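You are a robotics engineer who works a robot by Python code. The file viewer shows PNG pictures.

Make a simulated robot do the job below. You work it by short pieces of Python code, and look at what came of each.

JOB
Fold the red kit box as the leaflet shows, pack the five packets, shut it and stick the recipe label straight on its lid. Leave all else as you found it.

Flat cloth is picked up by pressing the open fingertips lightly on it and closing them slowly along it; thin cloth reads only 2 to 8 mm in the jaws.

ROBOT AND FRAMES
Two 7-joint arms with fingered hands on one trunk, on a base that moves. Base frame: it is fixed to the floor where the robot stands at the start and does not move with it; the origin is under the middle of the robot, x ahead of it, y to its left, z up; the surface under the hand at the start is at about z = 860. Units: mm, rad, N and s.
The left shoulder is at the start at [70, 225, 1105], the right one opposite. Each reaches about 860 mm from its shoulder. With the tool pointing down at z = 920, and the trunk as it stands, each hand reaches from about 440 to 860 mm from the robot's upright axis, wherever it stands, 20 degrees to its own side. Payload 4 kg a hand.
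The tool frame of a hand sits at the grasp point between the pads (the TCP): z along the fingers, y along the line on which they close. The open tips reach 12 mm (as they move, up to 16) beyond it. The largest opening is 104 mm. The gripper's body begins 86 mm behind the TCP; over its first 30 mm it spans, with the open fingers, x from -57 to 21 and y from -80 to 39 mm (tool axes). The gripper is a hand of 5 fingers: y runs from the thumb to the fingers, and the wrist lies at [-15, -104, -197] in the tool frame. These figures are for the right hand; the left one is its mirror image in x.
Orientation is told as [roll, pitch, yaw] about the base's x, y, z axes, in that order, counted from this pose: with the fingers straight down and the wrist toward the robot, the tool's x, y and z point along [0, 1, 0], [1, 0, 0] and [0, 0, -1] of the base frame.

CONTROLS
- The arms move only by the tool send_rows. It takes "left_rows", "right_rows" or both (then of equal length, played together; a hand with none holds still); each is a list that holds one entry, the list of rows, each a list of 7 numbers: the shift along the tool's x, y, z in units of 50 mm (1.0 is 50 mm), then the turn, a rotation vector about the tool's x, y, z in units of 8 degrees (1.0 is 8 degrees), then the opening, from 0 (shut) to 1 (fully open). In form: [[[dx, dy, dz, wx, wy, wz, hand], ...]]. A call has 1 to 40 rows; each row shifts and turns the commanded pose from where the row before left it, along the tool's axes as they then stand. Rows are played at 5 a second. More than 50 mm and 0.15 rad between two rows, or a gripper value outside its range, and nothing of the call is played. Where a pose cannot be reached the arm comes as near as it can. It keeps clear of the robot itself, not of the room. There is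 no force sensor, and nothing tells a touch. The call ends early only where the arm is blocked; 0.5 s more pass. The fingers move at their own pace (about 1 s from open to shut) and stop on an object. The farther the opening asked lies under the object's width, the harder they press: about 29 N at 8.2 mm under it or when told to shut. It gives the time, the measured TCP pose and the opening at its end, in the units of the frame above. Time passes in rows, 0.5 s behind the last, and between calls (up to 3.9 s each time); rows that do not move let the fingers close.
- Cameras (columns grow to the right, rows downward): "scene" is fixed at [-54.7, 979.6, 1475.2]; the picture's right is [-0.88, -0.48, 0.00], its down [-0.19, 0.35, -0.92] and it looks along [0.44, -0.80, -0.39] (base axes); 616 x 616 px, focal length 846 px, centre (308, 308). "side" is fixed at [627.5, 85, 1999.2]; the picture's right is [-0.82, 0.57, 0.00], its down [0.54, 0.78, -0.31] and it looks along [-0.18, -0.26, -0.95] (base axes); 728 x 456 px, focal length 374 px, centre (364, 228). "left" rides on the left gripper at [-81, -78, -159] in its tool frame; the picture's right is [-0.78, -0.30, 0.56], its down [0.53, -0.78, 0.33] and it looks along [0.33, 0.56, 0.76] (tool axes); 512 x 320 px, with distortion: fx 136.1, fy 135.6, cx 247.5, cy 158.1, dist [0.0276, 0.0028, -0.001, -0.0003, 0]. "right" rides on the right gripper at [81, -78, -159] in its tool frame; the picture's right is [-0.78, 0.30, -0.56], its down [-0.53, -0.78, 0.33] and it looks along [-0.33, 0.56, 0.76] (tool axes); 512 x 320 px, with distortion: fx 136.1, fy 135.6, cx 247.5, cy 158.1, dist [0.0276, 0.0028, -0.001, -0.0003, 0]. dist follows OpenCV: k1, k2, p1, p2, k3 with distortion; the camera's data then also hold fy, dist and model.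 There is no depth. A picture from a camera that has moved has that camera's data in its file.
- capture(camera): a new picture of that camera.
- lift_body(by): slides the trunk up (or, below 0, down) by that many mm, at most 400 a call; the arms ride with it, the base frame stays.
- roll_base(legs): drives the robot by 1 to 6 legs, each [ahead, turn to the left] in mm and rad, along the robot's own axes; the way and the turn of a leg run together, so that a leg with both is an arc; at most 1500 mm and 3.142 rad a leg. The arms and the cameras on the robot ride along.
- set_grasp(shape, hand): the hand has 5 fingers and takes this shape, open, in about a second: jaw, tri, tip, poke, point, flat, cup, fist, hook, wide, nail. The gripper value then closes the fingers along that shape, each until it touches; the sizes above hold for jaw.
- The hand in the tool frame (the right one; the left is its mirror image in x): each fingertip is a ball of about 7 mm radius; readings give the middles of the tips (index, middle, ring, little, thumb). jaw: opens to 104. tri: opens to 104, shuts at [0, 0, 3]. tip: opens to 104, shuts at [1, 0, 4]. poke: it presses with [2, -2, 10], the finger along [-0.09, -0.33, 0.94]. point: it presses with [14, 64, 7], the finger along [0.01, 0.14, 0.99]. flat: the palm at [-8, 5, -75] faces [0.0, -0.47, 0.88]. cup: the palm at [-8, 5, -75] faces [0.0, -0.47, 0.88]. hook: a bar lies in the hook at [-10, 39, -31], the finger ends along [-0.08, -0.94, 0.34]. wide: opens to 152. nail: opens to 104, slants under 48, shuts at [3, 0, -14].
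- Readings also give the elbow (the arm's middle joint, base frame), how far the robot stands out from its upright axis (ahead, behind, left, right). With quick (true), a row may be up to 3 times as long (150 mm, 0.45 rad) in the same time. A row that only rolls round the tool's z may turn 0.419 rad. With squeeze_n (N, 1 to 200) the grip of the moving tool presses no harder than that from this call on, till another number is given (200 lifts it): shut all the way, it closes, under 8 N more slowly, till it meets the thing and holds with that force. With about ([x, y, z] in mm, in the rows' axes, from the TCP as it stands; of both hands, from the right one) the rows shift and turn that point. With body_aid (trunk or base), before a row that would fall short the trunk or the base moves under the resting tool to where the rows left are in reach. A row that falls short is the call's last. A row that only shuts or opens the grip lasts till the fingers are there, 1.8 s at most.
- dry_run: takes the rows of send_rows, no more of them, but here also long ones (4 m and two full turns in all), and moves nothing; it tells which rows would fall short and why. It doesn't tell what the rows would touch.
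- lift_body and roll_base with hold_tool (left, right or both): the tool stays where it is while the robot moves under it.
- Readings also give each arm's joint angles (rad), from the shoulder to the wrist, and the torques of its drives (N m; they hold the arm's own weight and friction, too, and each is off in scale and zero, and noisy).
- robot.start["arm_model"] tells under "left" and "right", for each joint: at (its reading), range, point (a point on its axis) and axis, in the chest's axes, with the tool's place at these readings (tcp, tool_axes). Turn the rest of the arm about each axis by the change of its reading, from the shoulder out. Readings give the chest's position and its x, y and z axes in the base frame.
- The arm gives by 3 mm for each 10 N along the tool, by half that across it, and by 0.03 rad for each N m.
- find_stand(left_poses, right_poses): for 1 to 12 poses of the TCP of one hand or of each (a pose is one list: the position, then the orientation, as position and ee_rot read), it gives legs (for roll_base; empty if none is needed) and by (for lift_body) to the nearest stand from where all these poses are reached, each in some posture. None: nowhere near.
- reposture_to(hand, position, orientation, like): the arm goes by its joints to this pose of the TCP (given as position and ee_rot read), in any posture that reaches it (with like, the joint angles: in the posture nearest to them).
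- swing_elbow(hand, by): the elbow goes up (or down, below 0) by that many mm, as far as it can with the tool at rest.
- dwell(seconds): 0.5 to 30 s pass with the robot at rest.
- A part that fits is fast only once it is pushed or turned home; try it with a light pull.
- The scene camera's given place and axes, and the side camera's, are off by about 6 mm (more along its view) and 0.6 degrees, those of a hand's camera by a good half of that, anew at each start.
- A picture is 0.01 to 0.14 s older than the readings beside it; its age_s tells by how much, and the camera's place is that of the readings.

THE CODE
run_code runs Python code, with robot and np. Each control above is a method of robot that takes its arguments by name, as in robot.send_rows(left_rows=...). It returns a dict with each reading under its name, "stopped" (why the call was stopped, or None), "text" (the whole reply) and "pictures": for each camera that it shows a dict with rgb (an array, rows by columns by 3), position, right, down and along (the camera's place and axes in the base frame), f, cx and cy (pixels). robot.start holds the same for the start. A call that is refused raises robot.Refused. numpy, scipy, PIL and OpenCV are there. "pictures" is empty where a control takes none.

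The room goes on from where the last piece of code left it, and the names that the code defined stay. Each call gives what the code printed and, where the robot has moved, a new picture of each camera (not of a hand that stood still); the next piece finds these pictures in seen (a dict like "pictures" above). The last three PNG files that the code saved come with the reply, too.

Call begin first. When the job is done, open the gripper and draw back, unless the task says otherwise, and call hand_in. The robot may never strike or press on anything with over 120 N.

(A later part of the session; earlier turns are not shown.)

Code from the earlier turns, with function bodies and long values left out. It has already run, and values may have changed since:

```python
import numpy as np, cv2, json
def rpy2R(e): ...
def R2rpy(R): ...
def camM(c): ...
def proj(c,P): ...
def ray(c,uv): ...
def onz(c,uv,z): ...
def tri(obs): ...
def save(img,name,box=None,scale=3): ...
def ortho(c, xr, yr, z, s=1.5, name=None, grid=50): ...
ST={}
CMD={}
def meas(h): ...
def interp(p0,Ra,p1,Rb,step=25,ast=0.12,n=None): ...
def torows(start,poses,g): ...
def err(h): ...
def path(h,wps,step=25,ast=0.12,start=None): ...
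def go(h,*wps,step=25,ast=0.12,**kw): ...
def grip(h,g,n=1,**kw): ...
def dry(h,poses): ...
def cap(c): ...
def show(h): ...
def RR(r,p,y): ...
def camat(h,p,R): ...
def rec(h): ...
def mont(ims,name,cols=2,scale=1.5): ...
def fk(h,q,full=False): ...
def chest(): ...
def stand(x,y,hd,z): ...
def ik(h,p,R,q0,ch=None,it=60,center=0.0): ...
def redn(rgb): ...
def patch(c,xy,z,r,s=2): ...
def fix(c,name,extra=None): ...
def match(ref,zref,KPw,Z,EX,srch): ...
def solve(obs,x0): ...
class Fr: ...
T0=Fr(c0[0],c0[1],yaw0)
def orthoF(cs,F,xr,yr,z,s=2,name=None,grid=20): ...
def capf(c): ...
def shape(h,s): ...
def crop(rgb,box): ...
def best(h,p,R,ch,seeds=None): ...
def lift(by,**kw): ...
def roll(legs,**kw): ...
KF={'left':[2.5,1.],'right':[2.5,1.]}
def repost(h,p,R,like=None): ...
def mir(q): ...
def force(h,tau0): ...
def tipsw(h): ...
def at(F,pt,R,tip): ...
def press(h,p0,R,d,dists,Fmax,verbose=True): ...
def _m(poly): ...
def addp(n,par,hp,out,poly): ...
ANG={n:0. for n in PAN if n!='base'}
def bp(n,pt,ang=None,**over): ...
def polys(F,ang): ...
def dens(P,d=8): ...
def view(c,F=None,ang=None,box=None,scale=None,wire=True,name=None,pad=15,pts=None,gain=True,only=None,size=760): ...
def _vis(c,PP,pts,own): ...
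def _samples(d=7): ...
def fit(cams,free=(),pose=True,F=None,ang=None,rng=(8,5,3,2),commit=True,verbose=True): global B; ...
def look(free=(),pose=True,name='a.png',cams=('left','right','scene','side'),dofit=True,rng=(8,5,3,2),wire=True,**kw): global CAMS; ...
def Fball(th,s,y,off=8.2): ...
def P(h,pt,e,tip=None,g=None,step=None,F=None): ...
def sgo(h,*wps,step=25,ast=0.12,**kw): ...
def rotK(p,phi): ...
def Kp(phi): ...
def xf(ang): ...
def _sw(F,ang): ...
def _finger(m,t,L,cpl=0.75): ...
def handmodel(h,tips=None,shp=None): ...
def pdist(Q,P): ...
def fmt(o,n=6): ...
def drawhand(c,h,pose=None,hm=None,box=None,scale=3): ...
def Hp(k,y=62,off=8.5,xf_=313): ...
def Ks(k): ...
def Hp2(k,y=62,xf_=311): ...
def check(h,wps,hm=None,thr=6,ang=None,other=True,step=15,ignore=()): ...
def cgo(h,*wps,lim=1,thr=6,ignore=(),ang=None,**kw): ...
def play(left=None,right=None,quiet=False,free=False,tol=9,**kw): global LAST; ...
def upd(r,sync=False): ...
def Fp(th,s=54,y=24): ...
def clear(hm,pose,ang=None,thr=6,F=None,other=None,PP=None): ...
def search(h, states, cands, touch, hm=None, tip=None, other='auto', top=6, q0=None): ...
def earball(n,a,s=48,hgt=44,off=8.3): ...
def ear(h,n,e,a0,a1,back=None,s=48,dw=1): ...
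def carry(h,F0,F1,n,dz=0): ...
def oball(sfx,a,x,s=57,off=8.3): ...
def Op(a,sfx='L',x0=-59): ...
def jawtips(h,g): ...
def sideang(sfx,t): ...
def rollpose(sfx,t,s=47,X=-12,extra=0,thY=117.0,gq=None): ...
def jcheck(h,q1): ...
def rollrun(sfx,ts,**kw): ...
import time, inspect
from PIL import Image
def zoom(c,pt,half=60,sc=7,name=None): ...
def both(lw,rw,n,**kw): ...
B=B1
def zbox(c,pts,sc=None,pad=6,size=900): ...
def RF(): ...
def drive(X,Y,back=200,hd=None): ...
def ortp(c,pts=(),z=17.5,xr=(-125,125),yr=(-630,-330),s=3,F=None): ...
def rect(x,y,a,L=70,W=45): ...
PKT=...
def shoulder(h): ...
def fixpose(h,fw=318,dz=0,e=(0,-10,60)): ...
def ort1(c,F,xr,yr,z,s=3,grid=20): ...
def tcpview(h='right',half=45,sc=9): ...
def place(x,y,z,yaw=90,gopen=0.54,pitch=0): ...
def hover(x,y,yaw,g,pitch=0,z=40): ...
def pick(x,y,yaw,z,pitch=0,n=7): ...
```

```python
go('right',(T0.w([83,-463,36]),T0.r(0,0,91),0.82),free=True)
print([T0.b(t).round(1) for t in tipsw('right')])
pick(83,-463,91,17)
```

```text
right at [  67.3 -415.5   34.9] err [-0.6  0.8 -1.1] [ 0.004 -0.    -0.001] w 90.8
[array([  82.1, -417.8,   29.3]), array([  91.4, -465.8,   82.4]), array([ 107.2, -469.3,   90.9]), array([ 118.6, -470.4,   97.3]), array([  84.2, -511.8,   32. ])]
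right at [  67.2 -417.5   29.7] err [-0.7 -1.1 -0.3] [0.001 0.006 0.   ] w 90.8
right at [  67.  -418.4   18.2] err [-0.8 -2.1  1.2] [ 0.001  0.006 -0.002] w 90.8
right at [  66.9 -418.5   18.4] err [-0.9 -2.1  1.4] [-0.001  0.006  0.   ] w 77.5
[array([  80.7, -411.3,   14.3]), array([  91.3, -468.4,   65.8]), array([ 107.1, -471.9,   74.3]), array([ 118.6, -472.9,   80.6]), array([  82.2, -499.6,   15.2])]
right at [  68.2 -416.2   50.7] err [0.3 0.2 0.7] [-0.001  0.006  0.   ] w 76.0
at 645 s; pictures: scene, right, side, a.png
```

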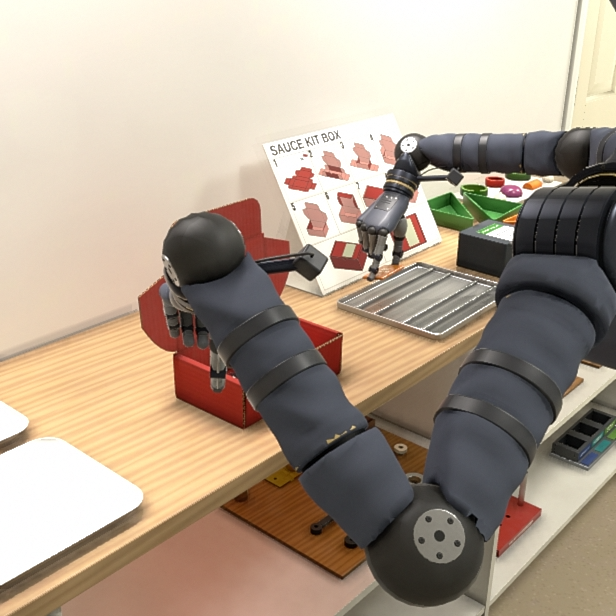

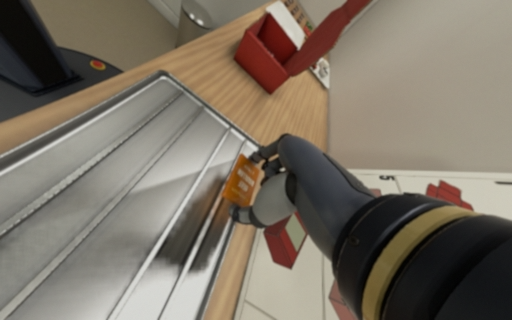

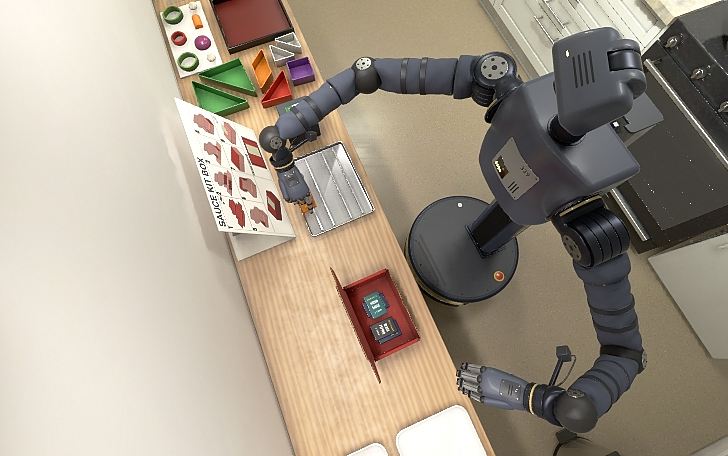

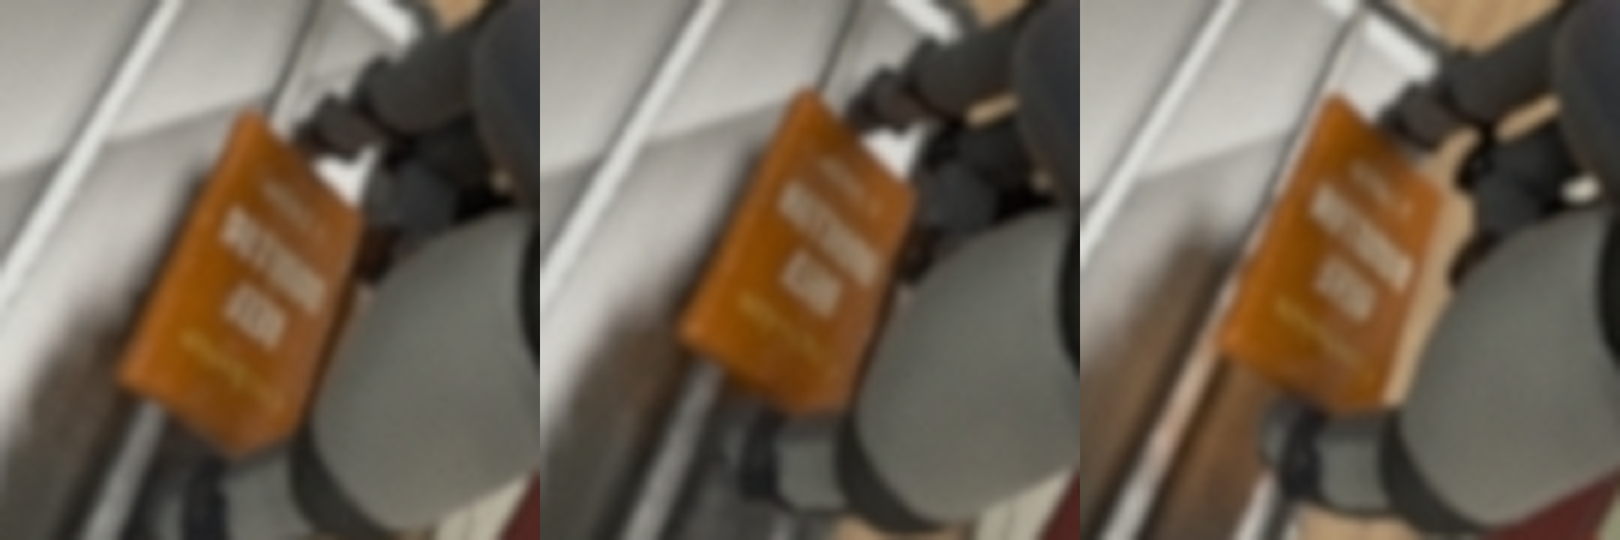

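```python
sgo('right',(T0.w([60,-450,105]),T0.r(0,0,91),0.0),(T0.w([-10,-290,115]),T0.r(0,0,88),0.0),step=18,free=True)
print(ST['right_gripper_width'])
assert ST['right_gripper_width']>60
place(3,6,30,gopen=0.9)
sgo('right',(B.w([-60,-200,150]),B.r(0,-5,70),0.9),free=True)
look([],name='b.png',wire=False)
Image.fromarray(np.hstack([ort1(CAMS['side'],B,(-90,90),(-130,130),15,3),ort1(CAMS['right'],B,(-90,90),(-130,130),15,3)])).save('a.png')
```

```text
right at [ -26.9 -245.   113.8] err [ 0.2 -0.6 -1.2] [0.    0.003 0.006] w 76.1
76.1
right at [  3.6   5.3 103.3] err [ 0.5 -0.7 -1.7] [-0.004 -0.001  0.   ] w 76.1
right clearance: ok
clear 99
right clearance: ok
right at [ 2.7  4.5 30.3] err [-0.3 -1.6  0.3] [-0.004 -0.003  0.001] w 76.2
right at [ 2.8  4.8 30. ] err [-0.2 -1.3  0. ] [-0.004 -0.003  0.001] w 94.3
right at [ -2.3   5.8 114. ] err [-0.4 -0.2 -1. ] [-0.004 -0.004  0.001] w 94.3
right at [ -60.5 -201.2  150. ] err [-0.5 -1.2  0. ] [-0.004 -0.002  0.003] w 94.4
fit Fr(539.2,35.0,-10.30deg) in T0 [ 18.  -43.5] inl 1066 / 1229 {}
at 658 s; pictures: scene, right, side, b.png, a.png
```

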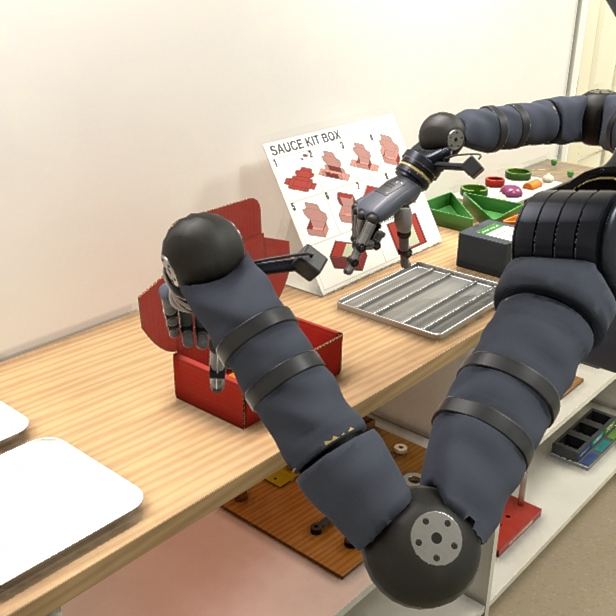

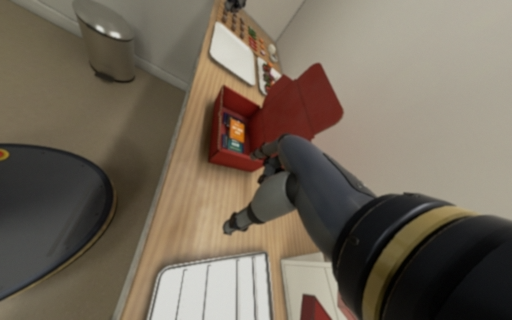

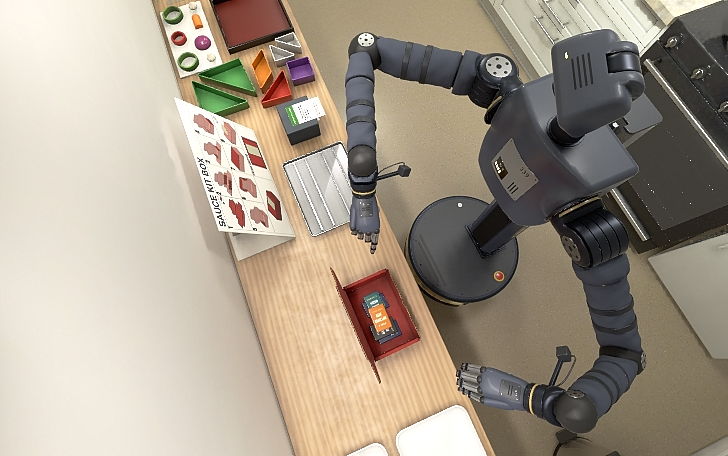

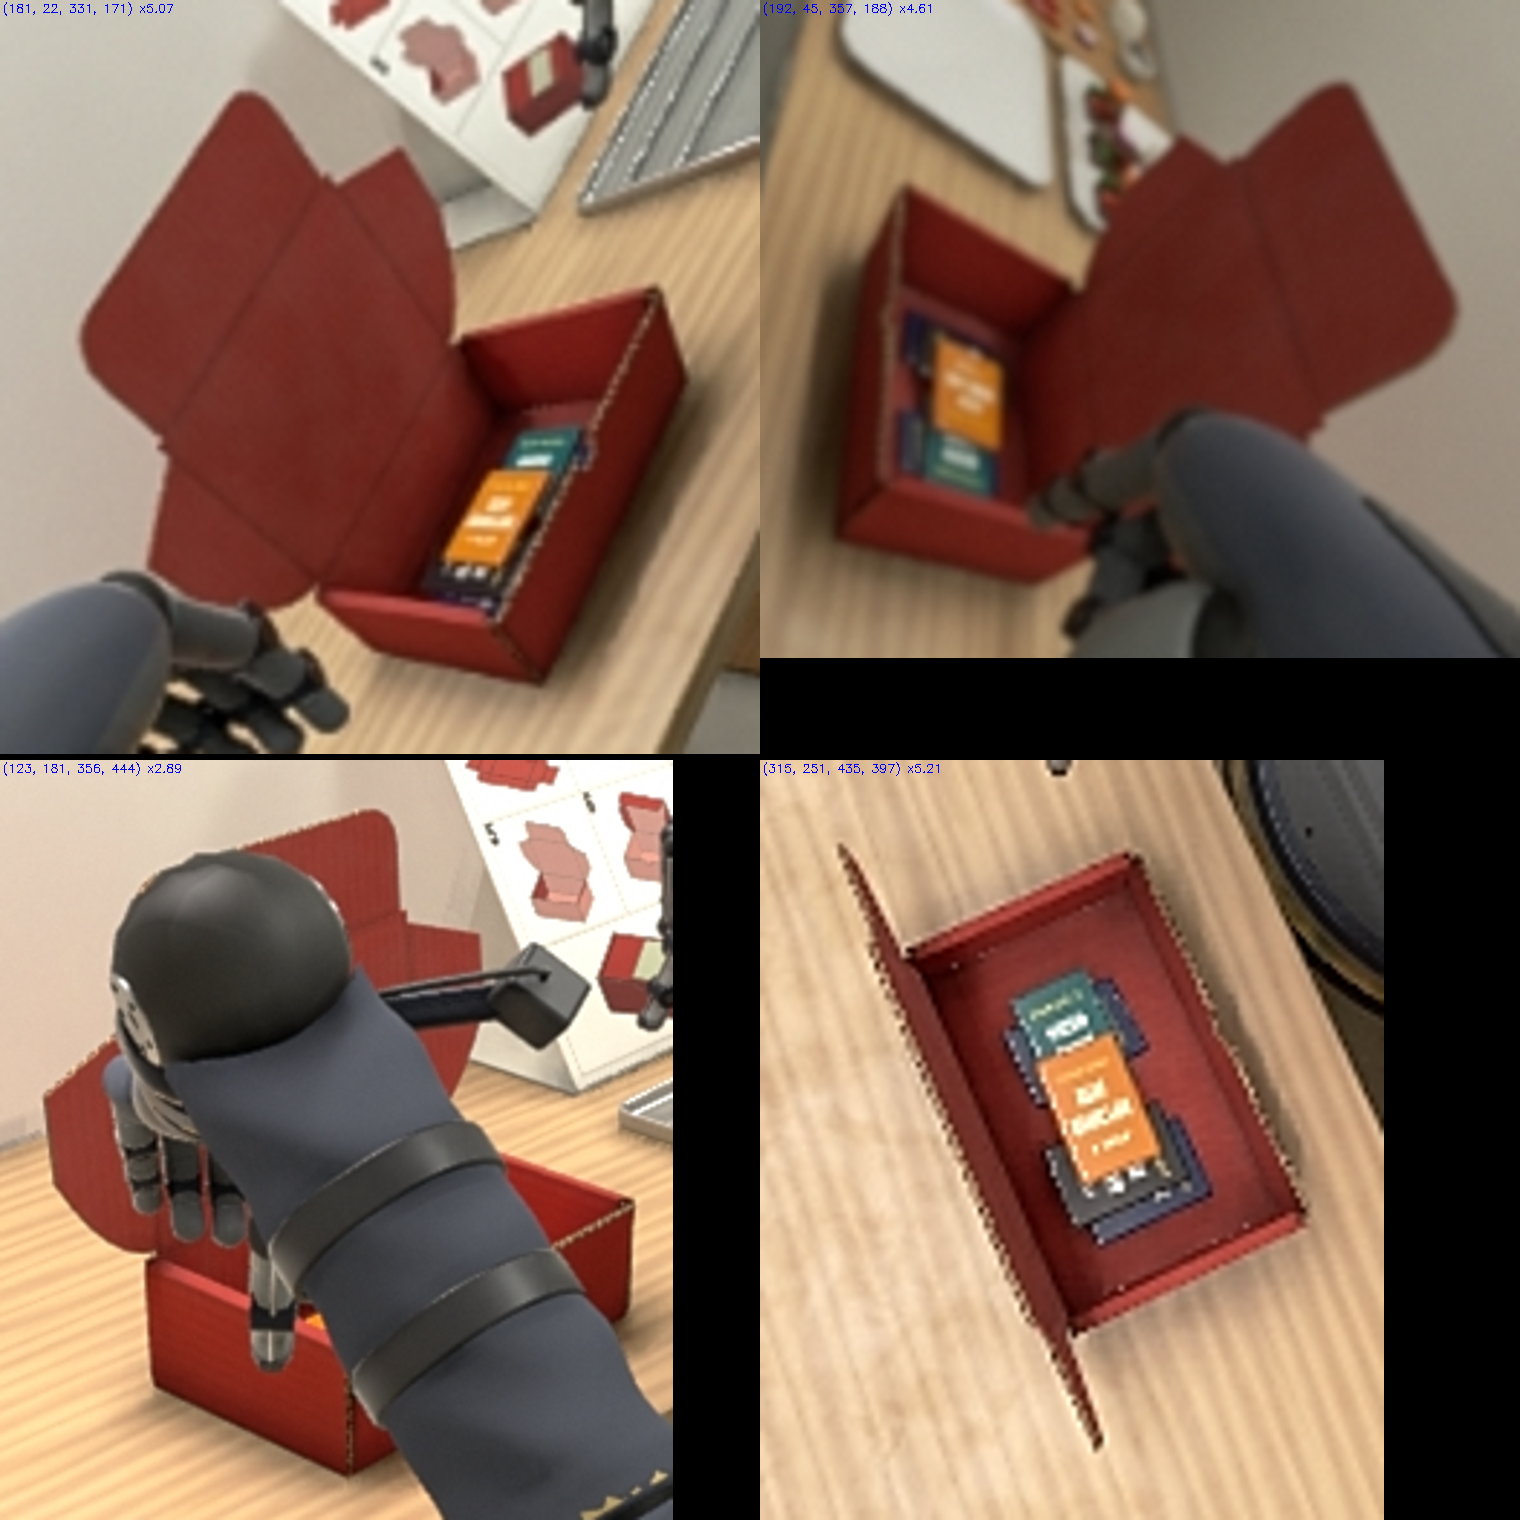

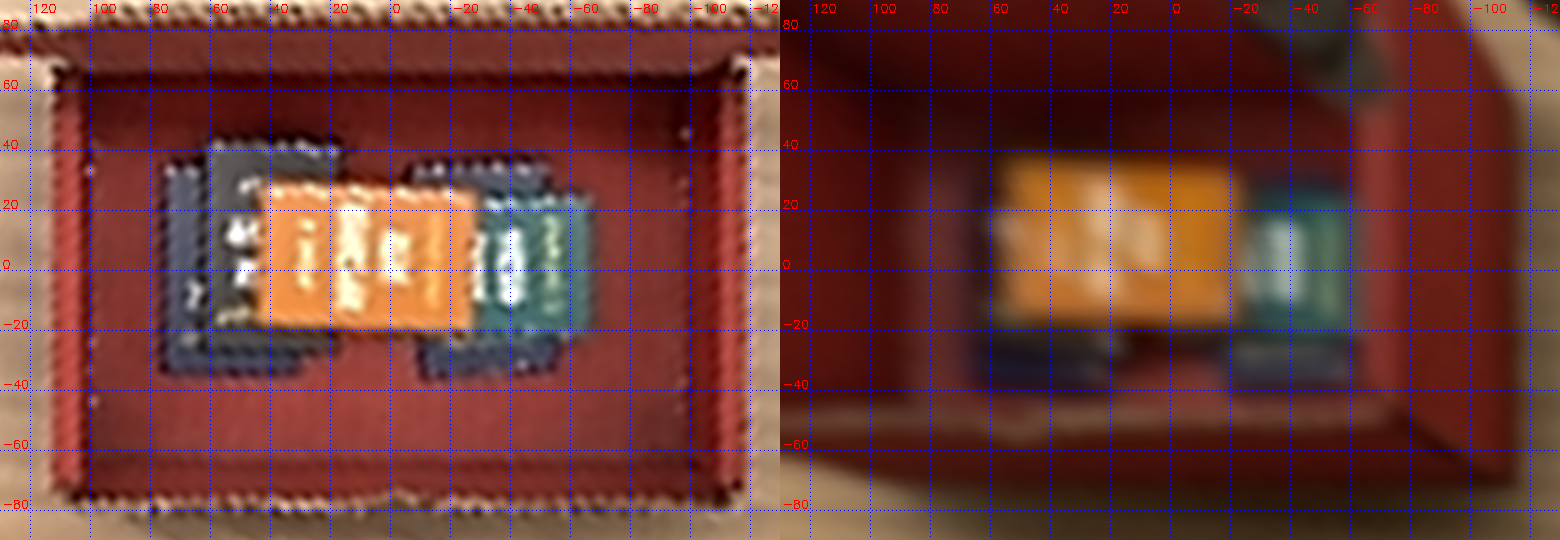

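```python
print(ST['trunk travel left (down, up)'])
lift(190)
drive(-555,-44,back=220,hd=B.yaw)
print(ST['chest position'],[B.b(CMD[h][0]).round(0) for h in ('left','right')])
r=robot.swing_elbow(hand='left',by=350); upd(r); print(np.round(ST['left_joint angles'],2),T0.b(ST['left_elbow']).round(0))
w=fixpose('left'); print(T0.b(w[0]).round(0))
sgo('left',(w[0],w[1],0.6),free=True)
print(np.round(ST['left_joint angles'],2),T0.b(ST['left_elbow']).round(0),T0.b(shoulder('left')).round(0))
```

```text
[-704.0, 236.0]
[[-220.      0.  ]
 [   0.      0.71]
 [ 245.7     0.  ]
 [   0.     -0.69]]
base [-27.6, 128.5, -0.207] in T0 [-556.  -50.] -1.887395184470928
base [-556.  -50.    0.] -0.207 None
[-28.5, 128.3, 1399.3] [array([-170.,  379.,  371.]), array([-93., -57., 340.])]
[ 0.73  1.96 -0.95  2.08 -0.76  0.63  2.24] [-535.  483.  635.]
[-99. 364. 366.]
left at [-117.5  406.8  366.5] err [ 2.2 -0.4  0.5] [-0.     0.001  0.005] w 63.1
[ 0.75  1.62 -0.79  1.68 -0.8   1.12  1.97] [-460.  501.  555.] [-479.  173.  542.]
at 673 s; pictures: scene, right, left, side
```

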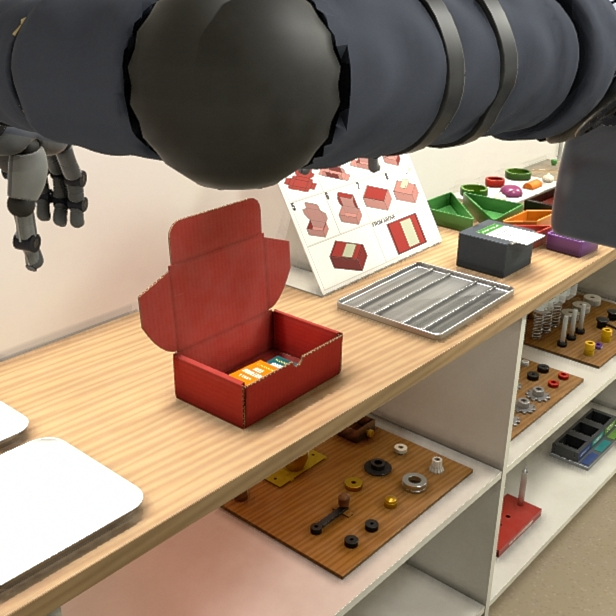

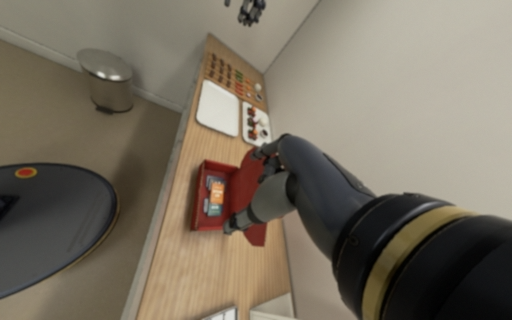

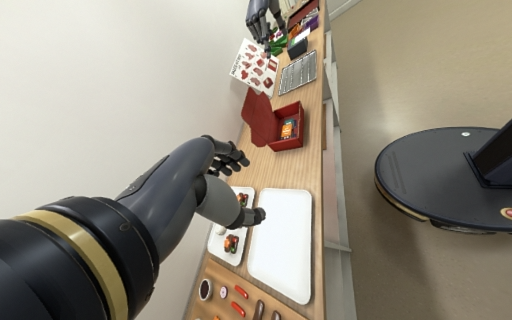

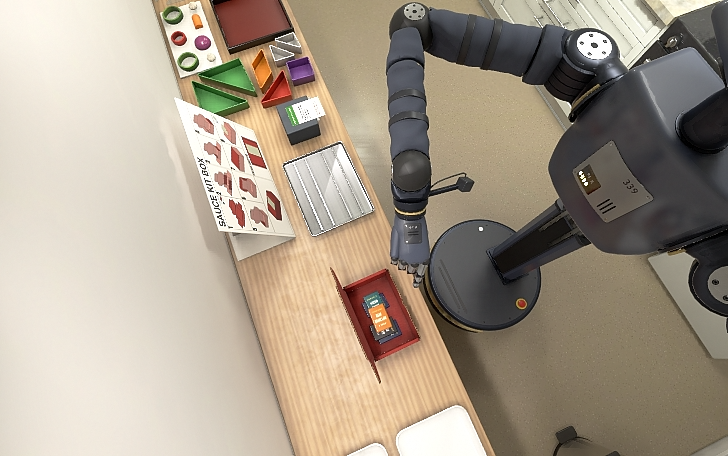

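```python
r=robot.swing_elbow(hand='left',by=-300); upd(r); print(np.round(ST['left_joint angles'],2),T0.b(ST['left_elbow']).round(0))
print(np.round(ST['right_joint angles'],2))
look(['K'],name='b.png'); print(ANG)
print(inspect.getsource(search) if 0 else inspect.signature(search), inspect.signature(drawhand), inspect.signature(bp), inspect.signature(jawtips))
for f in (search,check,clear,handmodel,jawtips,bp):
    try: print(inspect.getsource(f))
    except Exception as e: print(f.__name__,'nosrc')
```

```text
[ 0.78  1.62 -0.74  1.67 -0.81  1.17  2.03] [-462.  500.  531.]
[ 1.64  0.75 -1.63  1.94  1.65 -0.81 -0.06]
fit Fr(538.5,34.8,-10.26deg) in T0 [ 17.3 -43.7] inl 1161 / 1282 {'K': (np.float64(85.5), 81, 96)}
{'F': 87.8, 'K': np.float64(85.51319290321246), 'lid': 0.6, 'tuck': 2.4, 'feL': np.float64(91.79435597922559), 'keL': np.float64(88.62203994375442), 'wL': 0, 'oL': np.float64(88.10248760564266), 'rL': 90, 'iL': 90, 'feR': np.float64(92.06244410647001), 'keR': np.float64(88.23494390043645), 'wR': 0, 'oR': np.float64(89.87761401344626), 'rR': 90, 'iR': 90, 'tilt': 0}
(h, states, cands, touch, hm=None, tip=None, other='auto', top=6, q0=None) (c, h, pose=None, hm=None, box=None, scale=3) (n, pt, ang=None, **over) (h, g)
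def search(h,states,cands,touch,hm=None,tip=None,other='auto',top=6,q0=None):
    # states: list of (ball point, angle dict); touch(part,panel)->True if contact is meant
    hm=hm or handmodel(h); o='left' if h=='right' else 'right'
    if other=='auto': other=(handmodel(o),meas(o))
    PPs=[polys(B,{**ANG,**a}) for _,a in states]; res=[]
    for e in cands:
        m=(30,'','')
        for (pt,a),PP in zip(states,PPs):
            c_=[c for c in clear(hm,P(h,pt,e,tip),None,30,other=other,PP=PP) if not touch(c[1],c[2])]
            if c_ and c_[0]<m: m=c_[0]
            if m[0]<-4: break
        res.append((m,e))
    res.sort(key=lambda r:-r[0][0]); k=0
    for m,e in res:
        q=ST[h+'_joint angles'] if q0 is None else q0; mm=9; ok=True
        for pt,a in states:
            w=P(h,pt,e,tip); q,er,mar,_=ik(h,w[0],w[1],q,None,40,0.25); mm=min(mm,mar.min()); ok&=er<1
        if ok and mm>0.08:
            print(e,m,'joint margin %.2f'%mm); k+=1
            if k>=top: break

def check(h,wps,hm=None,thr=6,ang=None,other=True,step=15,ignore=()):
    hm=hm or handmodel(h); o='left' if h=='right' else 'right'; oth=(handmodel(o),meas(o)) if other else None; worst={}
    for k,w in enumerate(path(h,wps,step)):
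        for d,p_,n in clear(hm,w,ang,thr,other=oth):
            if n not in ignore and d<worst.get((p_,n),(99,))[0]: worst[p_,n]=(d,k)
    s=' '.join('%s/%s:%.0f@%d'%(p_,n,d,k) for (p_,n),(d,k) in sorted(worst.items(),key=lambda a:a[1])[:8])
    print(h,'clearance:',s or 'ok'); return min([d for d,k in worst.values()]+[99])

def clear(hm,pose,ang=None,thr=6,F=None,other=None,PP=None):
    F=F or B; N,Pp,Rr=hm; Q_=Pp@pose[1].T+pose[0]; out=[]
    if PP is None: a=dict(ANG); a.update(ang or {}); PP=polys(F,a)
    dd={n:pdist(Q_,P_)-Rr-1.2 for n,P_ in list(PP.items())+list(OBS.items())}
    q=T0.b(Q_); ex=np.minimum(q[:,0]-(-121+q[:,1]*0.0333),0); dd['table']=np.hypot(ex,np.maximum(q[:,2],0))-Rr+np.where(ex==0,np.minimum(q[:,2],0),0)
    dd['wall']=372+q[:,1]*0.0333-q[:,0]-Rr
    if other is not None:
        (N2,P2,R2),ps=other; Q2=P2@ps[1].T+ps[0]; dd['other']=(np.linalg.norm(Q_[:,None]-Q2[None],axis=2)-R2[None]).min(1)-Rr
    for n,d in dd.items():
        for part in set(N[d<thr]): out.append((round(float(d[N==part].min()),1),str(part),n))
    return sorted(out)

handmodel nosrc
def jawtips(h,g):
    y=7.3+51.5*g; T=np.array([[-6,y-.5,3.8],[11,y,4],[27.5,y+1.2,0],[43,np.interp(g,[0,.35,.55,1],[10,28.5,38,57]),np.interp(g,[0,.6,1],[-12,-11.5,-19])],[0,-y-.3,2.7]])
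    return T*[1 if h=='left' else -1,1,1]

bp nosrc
at 676 s; pictures: scene, side, b.png
```

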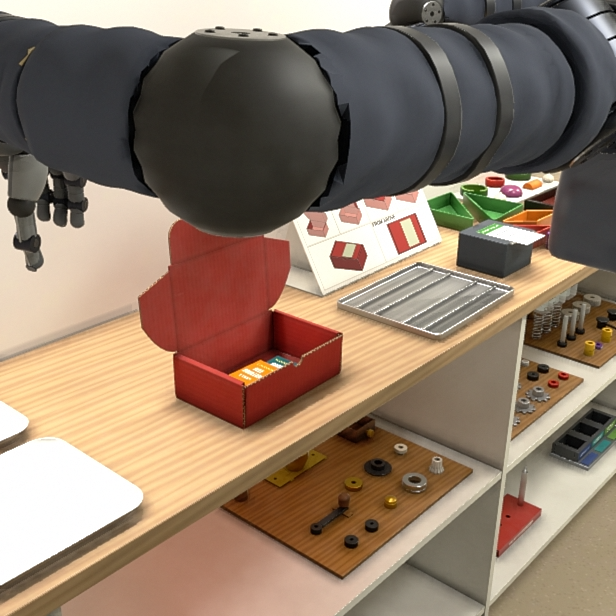

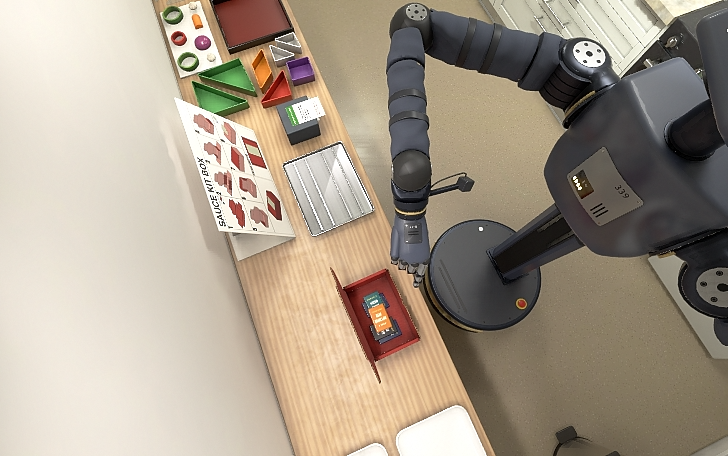

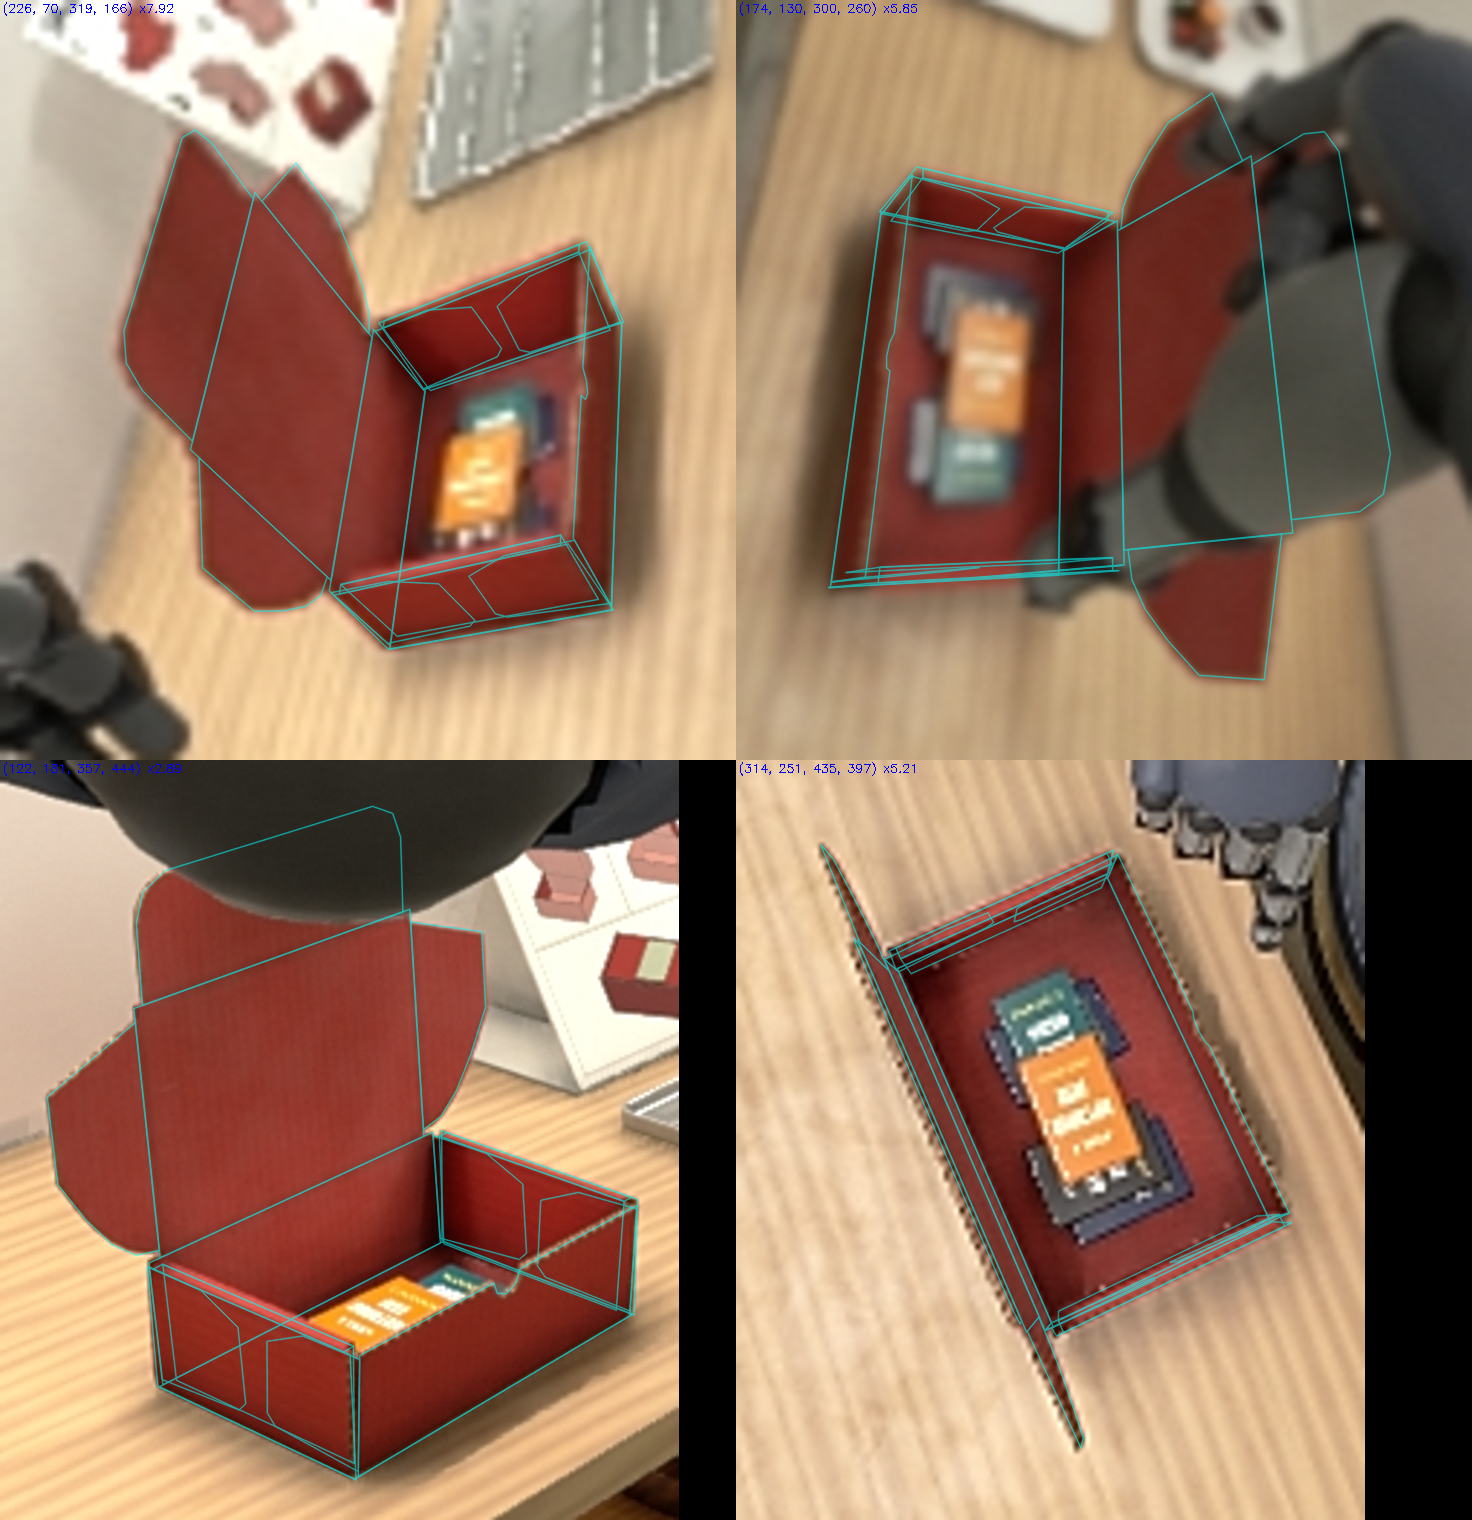

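```python
sgo('left',(B.w([-90,330,280]),B.r(0,-8,-65),0.6),free=True); print(np.round(ST['left_joint angles'],2),T0.b(ST['left_elbow']).round(0))
sgo('left',(B.w([-70,240,250]),B.r(0,-5,-75),0.6),free=True); print(np.round(ST['left_joint angles'],2),T0.b(ST['left_elbow']).round(0))
```

```text
left at [-90.1 329.7 279.8] err [-0.  -0.3 -0.2] [-0.002  0.004 -0.004] w 63.1
[ 0.72  1.39 -0.81  1.74 -1.07  1.02  2.12] [-413.  492.  480.]
left at [-68.8 240.6 248.5] err [ 1.2  0.5 -1.5] [-0.002 -0.     0.   ] w 63.1
[ 0.83  1.12 -0.9   1.72 -1.31  1.1   2.22] [-346.  456.  438.]
at 679 s; pictures: scene, left, side
```

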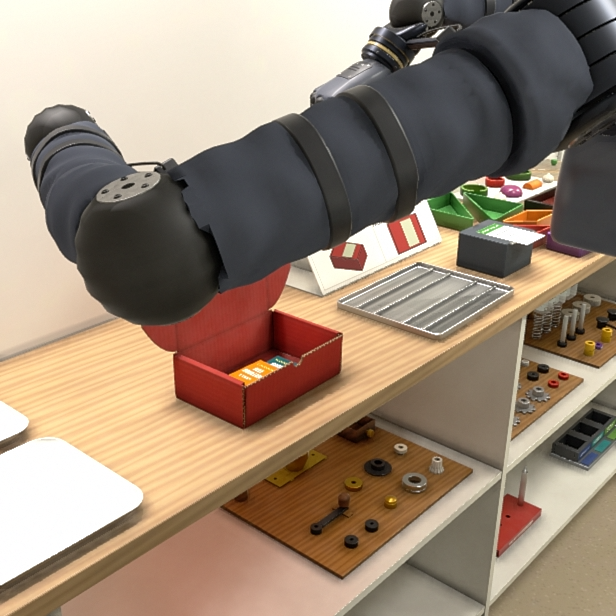

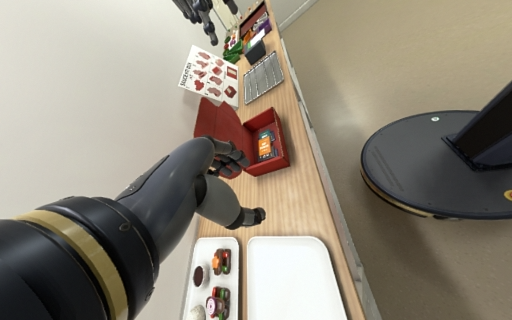

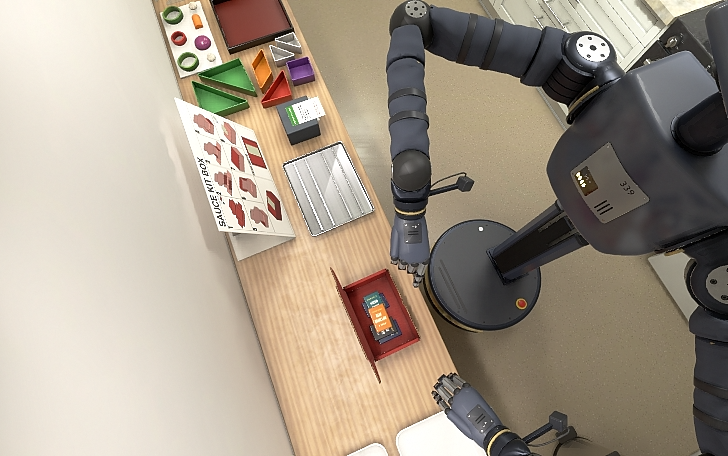

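```python
roll([[30,0]]); lift(-110)
for h in ('left','right'): KF[h][0]=3
shape('right','jaw'); grip('right',0.5)
sgo('right',(B.w([-40,-60,270]),B.r(0,-5,30),0.5),free=True)
cgo('left',(B.w([-25,125,120]),B.r(0,0,-88),0.4),(B.w([-20,106,90]),B.r(0,0,-90),0.4),free=True)
look([],name='b.png')
go('left',(B.w([-20,106,60]),B.r(0,0,-90),0.4),free=True)
go('left',(B.w([-20,106,45]),B.r(0,0,-90),0.4))
grip('left',0.0,4,squeeze_n=22)
go('left',(B.w([-20,106,40]),B.r(0,0,-90),0.0),step=2,tol=15)
look([],name='b.png')
```

```text
base [-1.2, 118.7, -0.209] in T0 [-529.  -55.] -2.001986743497093
right at [-60.9 -58.  229.4] err [ 1.4  0.2 -1.5] [0.001 0.002 0.   ] w 52.4
right at [-40.5 -62.2 268.5] err [-0.5 -2.2 -1.5] [ 0.001 -0.002 -0.004] w 52.4
left clearance: ok
left at [-17.  108.7  91. ] err [3.1 2.7 1. ] [0.    0.    0.003] w 40.5
fit Fr(538.5,34.7,-10.20deg) in T0 [ 17.4 -43.8] inl 782 / 958 {}
left at [-21.5 106.8  59.4] err [-1.5  0.9 -0.6] [0.    0.    0.002] w 40.5
left at [-22.4 104.5  44. ] err [-2.4 -1.4 -1. ] [-0.002 -0.     0.002] w 40.5
left at [-22.9 105.   44.4] err [-2.9 -1.  -0.6] [-0.     0.001  0.   ] w 0.1
left at [-22.6 104.2  43.7] err [-2.5 -1.8  3.7] [-0.004  0.001 -0.001] w 0.1
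fit Fr(547.4,35.6,-5.58deg) in T0 [ 25.9 -41.5] inl 740 / 890 {}
at 694 s; pictures: scene, right, left, side, b.png
```

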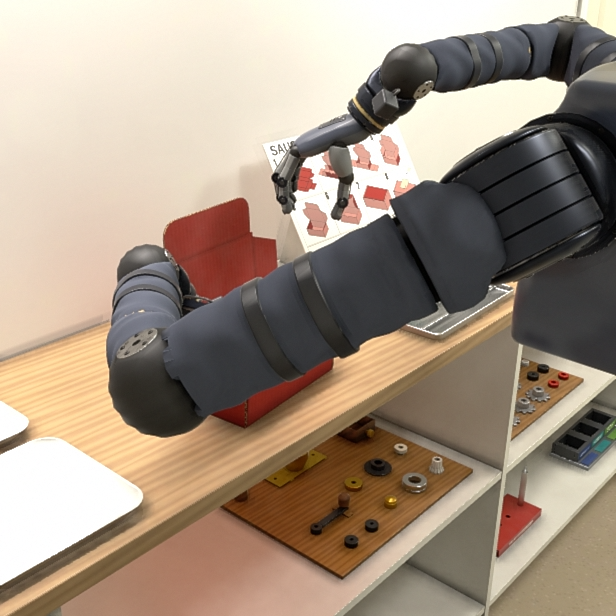

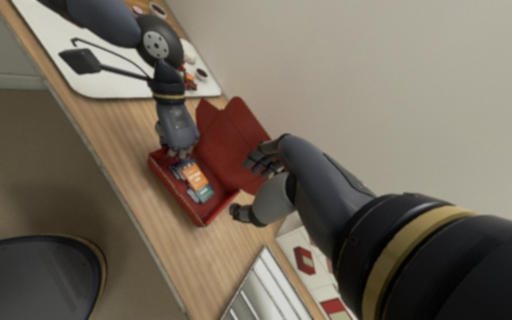

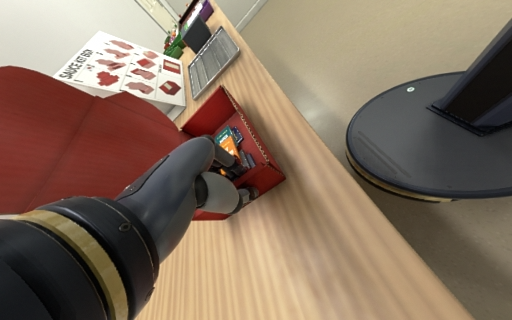

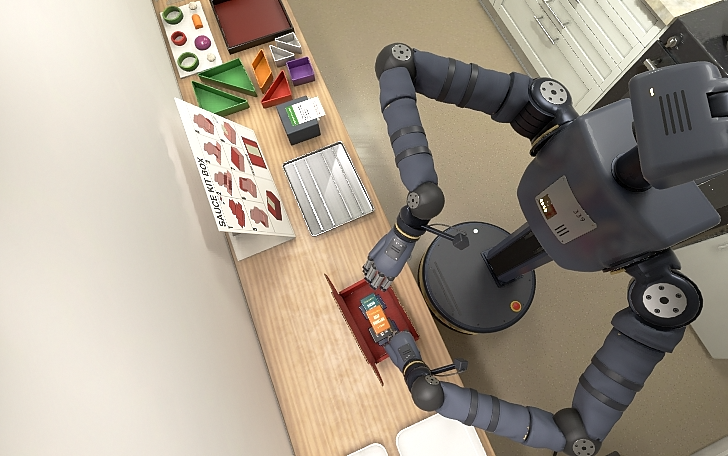

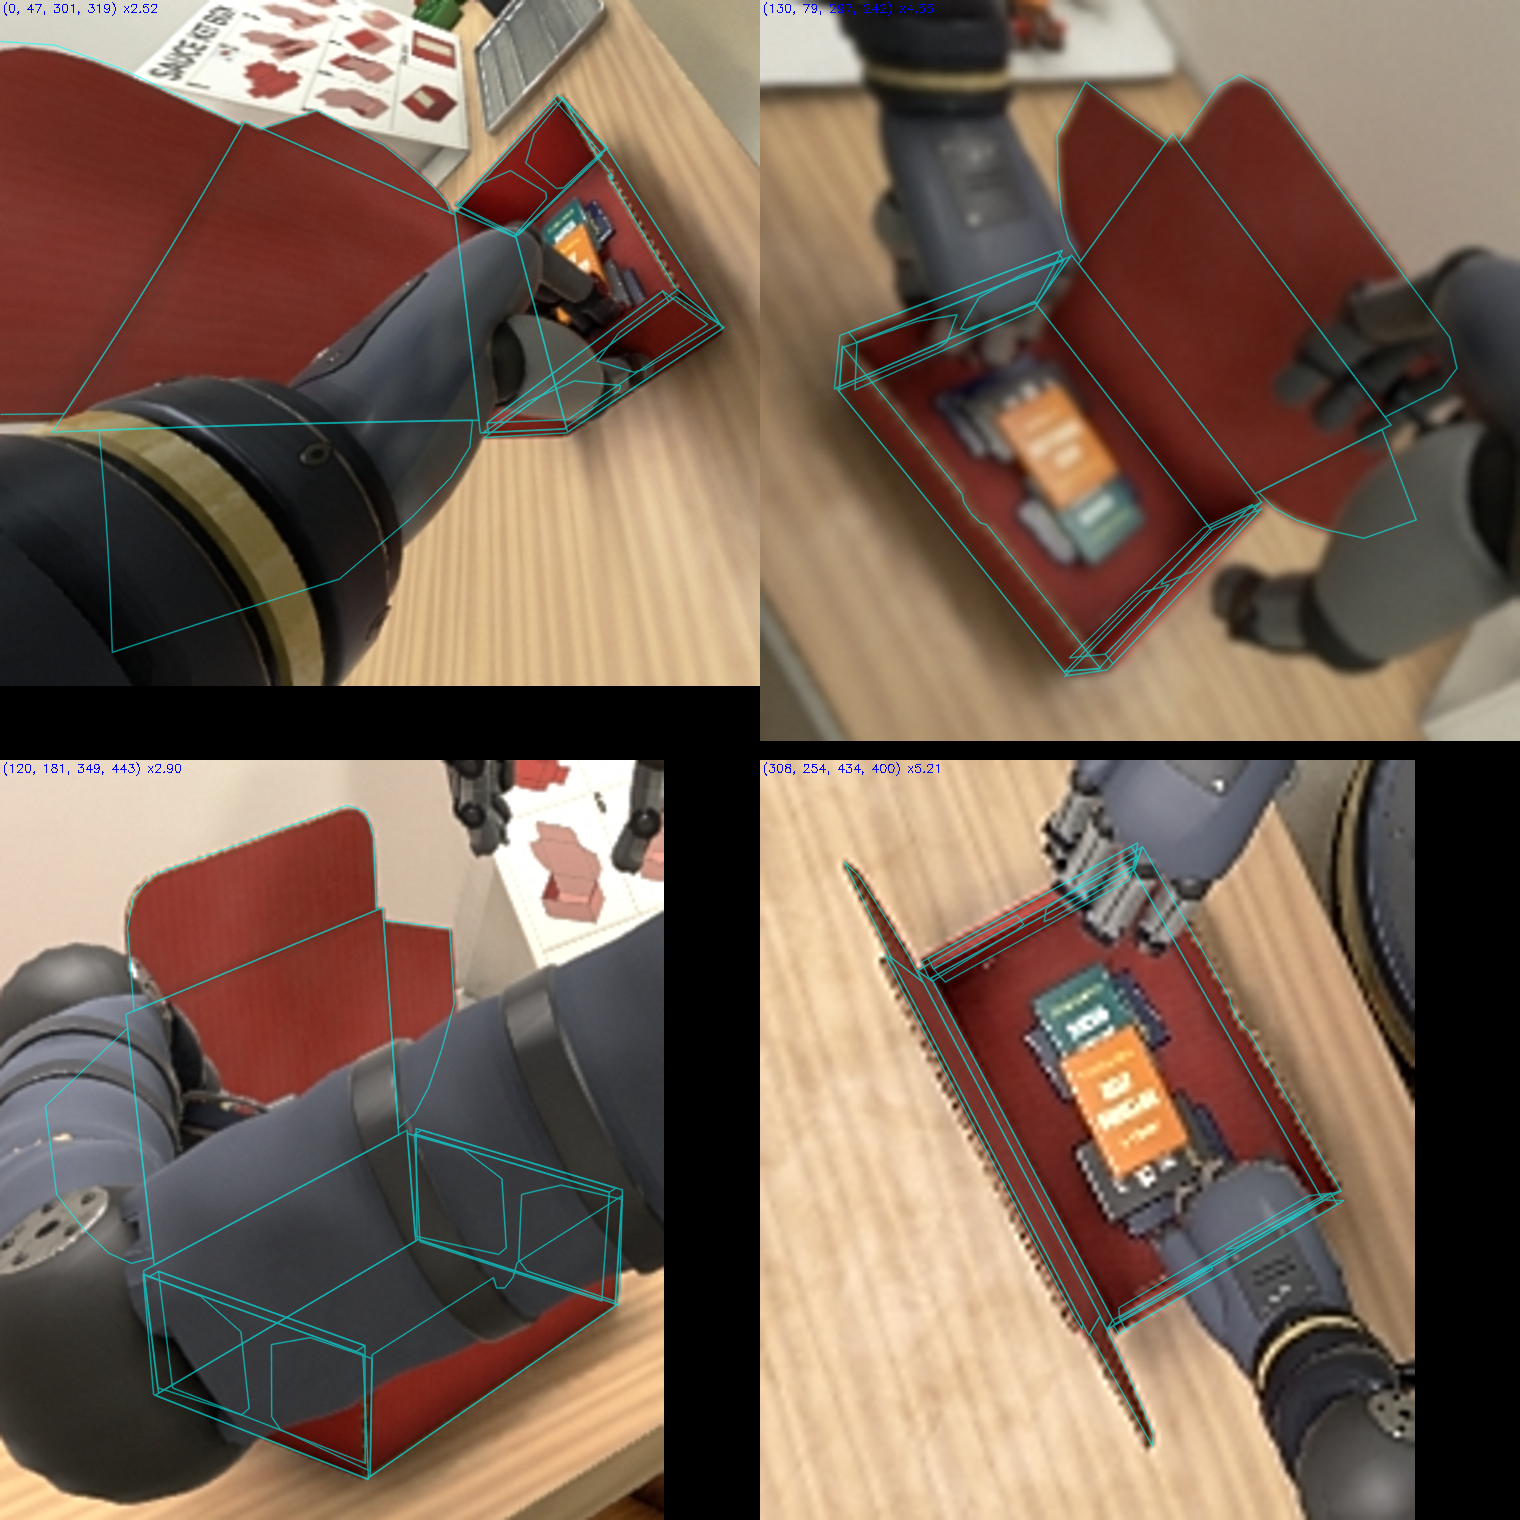

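```python
o=T0.w([15,-46,0]); B1=Fr(o[0],o[1],np.radians(-11.2))
play(left=carry('left',B,B1,8),tol=15); B=B1
look([],name='b.png')
def tuckpose(al,lid=0.6,s=46,Y=-10,g=None,lag=0):
    a=dict(tuck=al,lid=lid); pt=bp('tuck',[264+s,Y,0],**a); tot=ANG['K']-90+lid+al
    return (B.w(pt),B.r(0,-(tot-lag),0),g),a
for al,ld in [(2.4,0.6),(30,0),(60,-2),(80,-4),(102,-5)]:
    w,a=tuckpose(al,ld); print(al,B.b(w[0]).round(1))
    hm=handmodel('right',jawtips('right',0.02),'jaw')
    print([c for c in clear(hm,w,a,25,other=(handmodel('left'),meas('left'))) if c[2]!='tuck'][:6])
w,a=tuckpose(2.4)
wps=[(w[0]+[0,0,50],w[1],0.5),w]+[tuckpose(al,ld)[0] for al,ld in [(30,0),(60,-2),(80,-4),(102,-5)]]
ps=path('right',wps,50,0.15); print(len(ps),dry('right',ps))
```

```text
left at [-21.2 102.3  44. ] err [-0.3 -1.1  4. ] [-0.005 -0.001  0.006] w 0.1
fit Fr(544.9,35.4,-6.72deg) in T0 [ 23.5 -42.1] inl 752 / 882 {}
2.4 [ 82.2 -10.  243.9]
[]
30 [ 62.6 -10.  239.3]
[]
60 [ 49.9 -10.  224.7]
[]
80 [ 47.8 -10.  211.4]
[]
102 [ 47.7 -10.  194.4]
[(19.4, 'wrist', 'F')]
19 every row is in reach
right fingertips at the last pose, as now bent (base frame): [[594.0, 27.0, 1087.0], [593.0, 10.0, 1087.0], [587.0, -6.0, 1088.0], [573.0, -19.0, 1089.0], [596.0, 20.0, 1020.0]]
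at 696 s; pictures: scene, left, side, b.png
```

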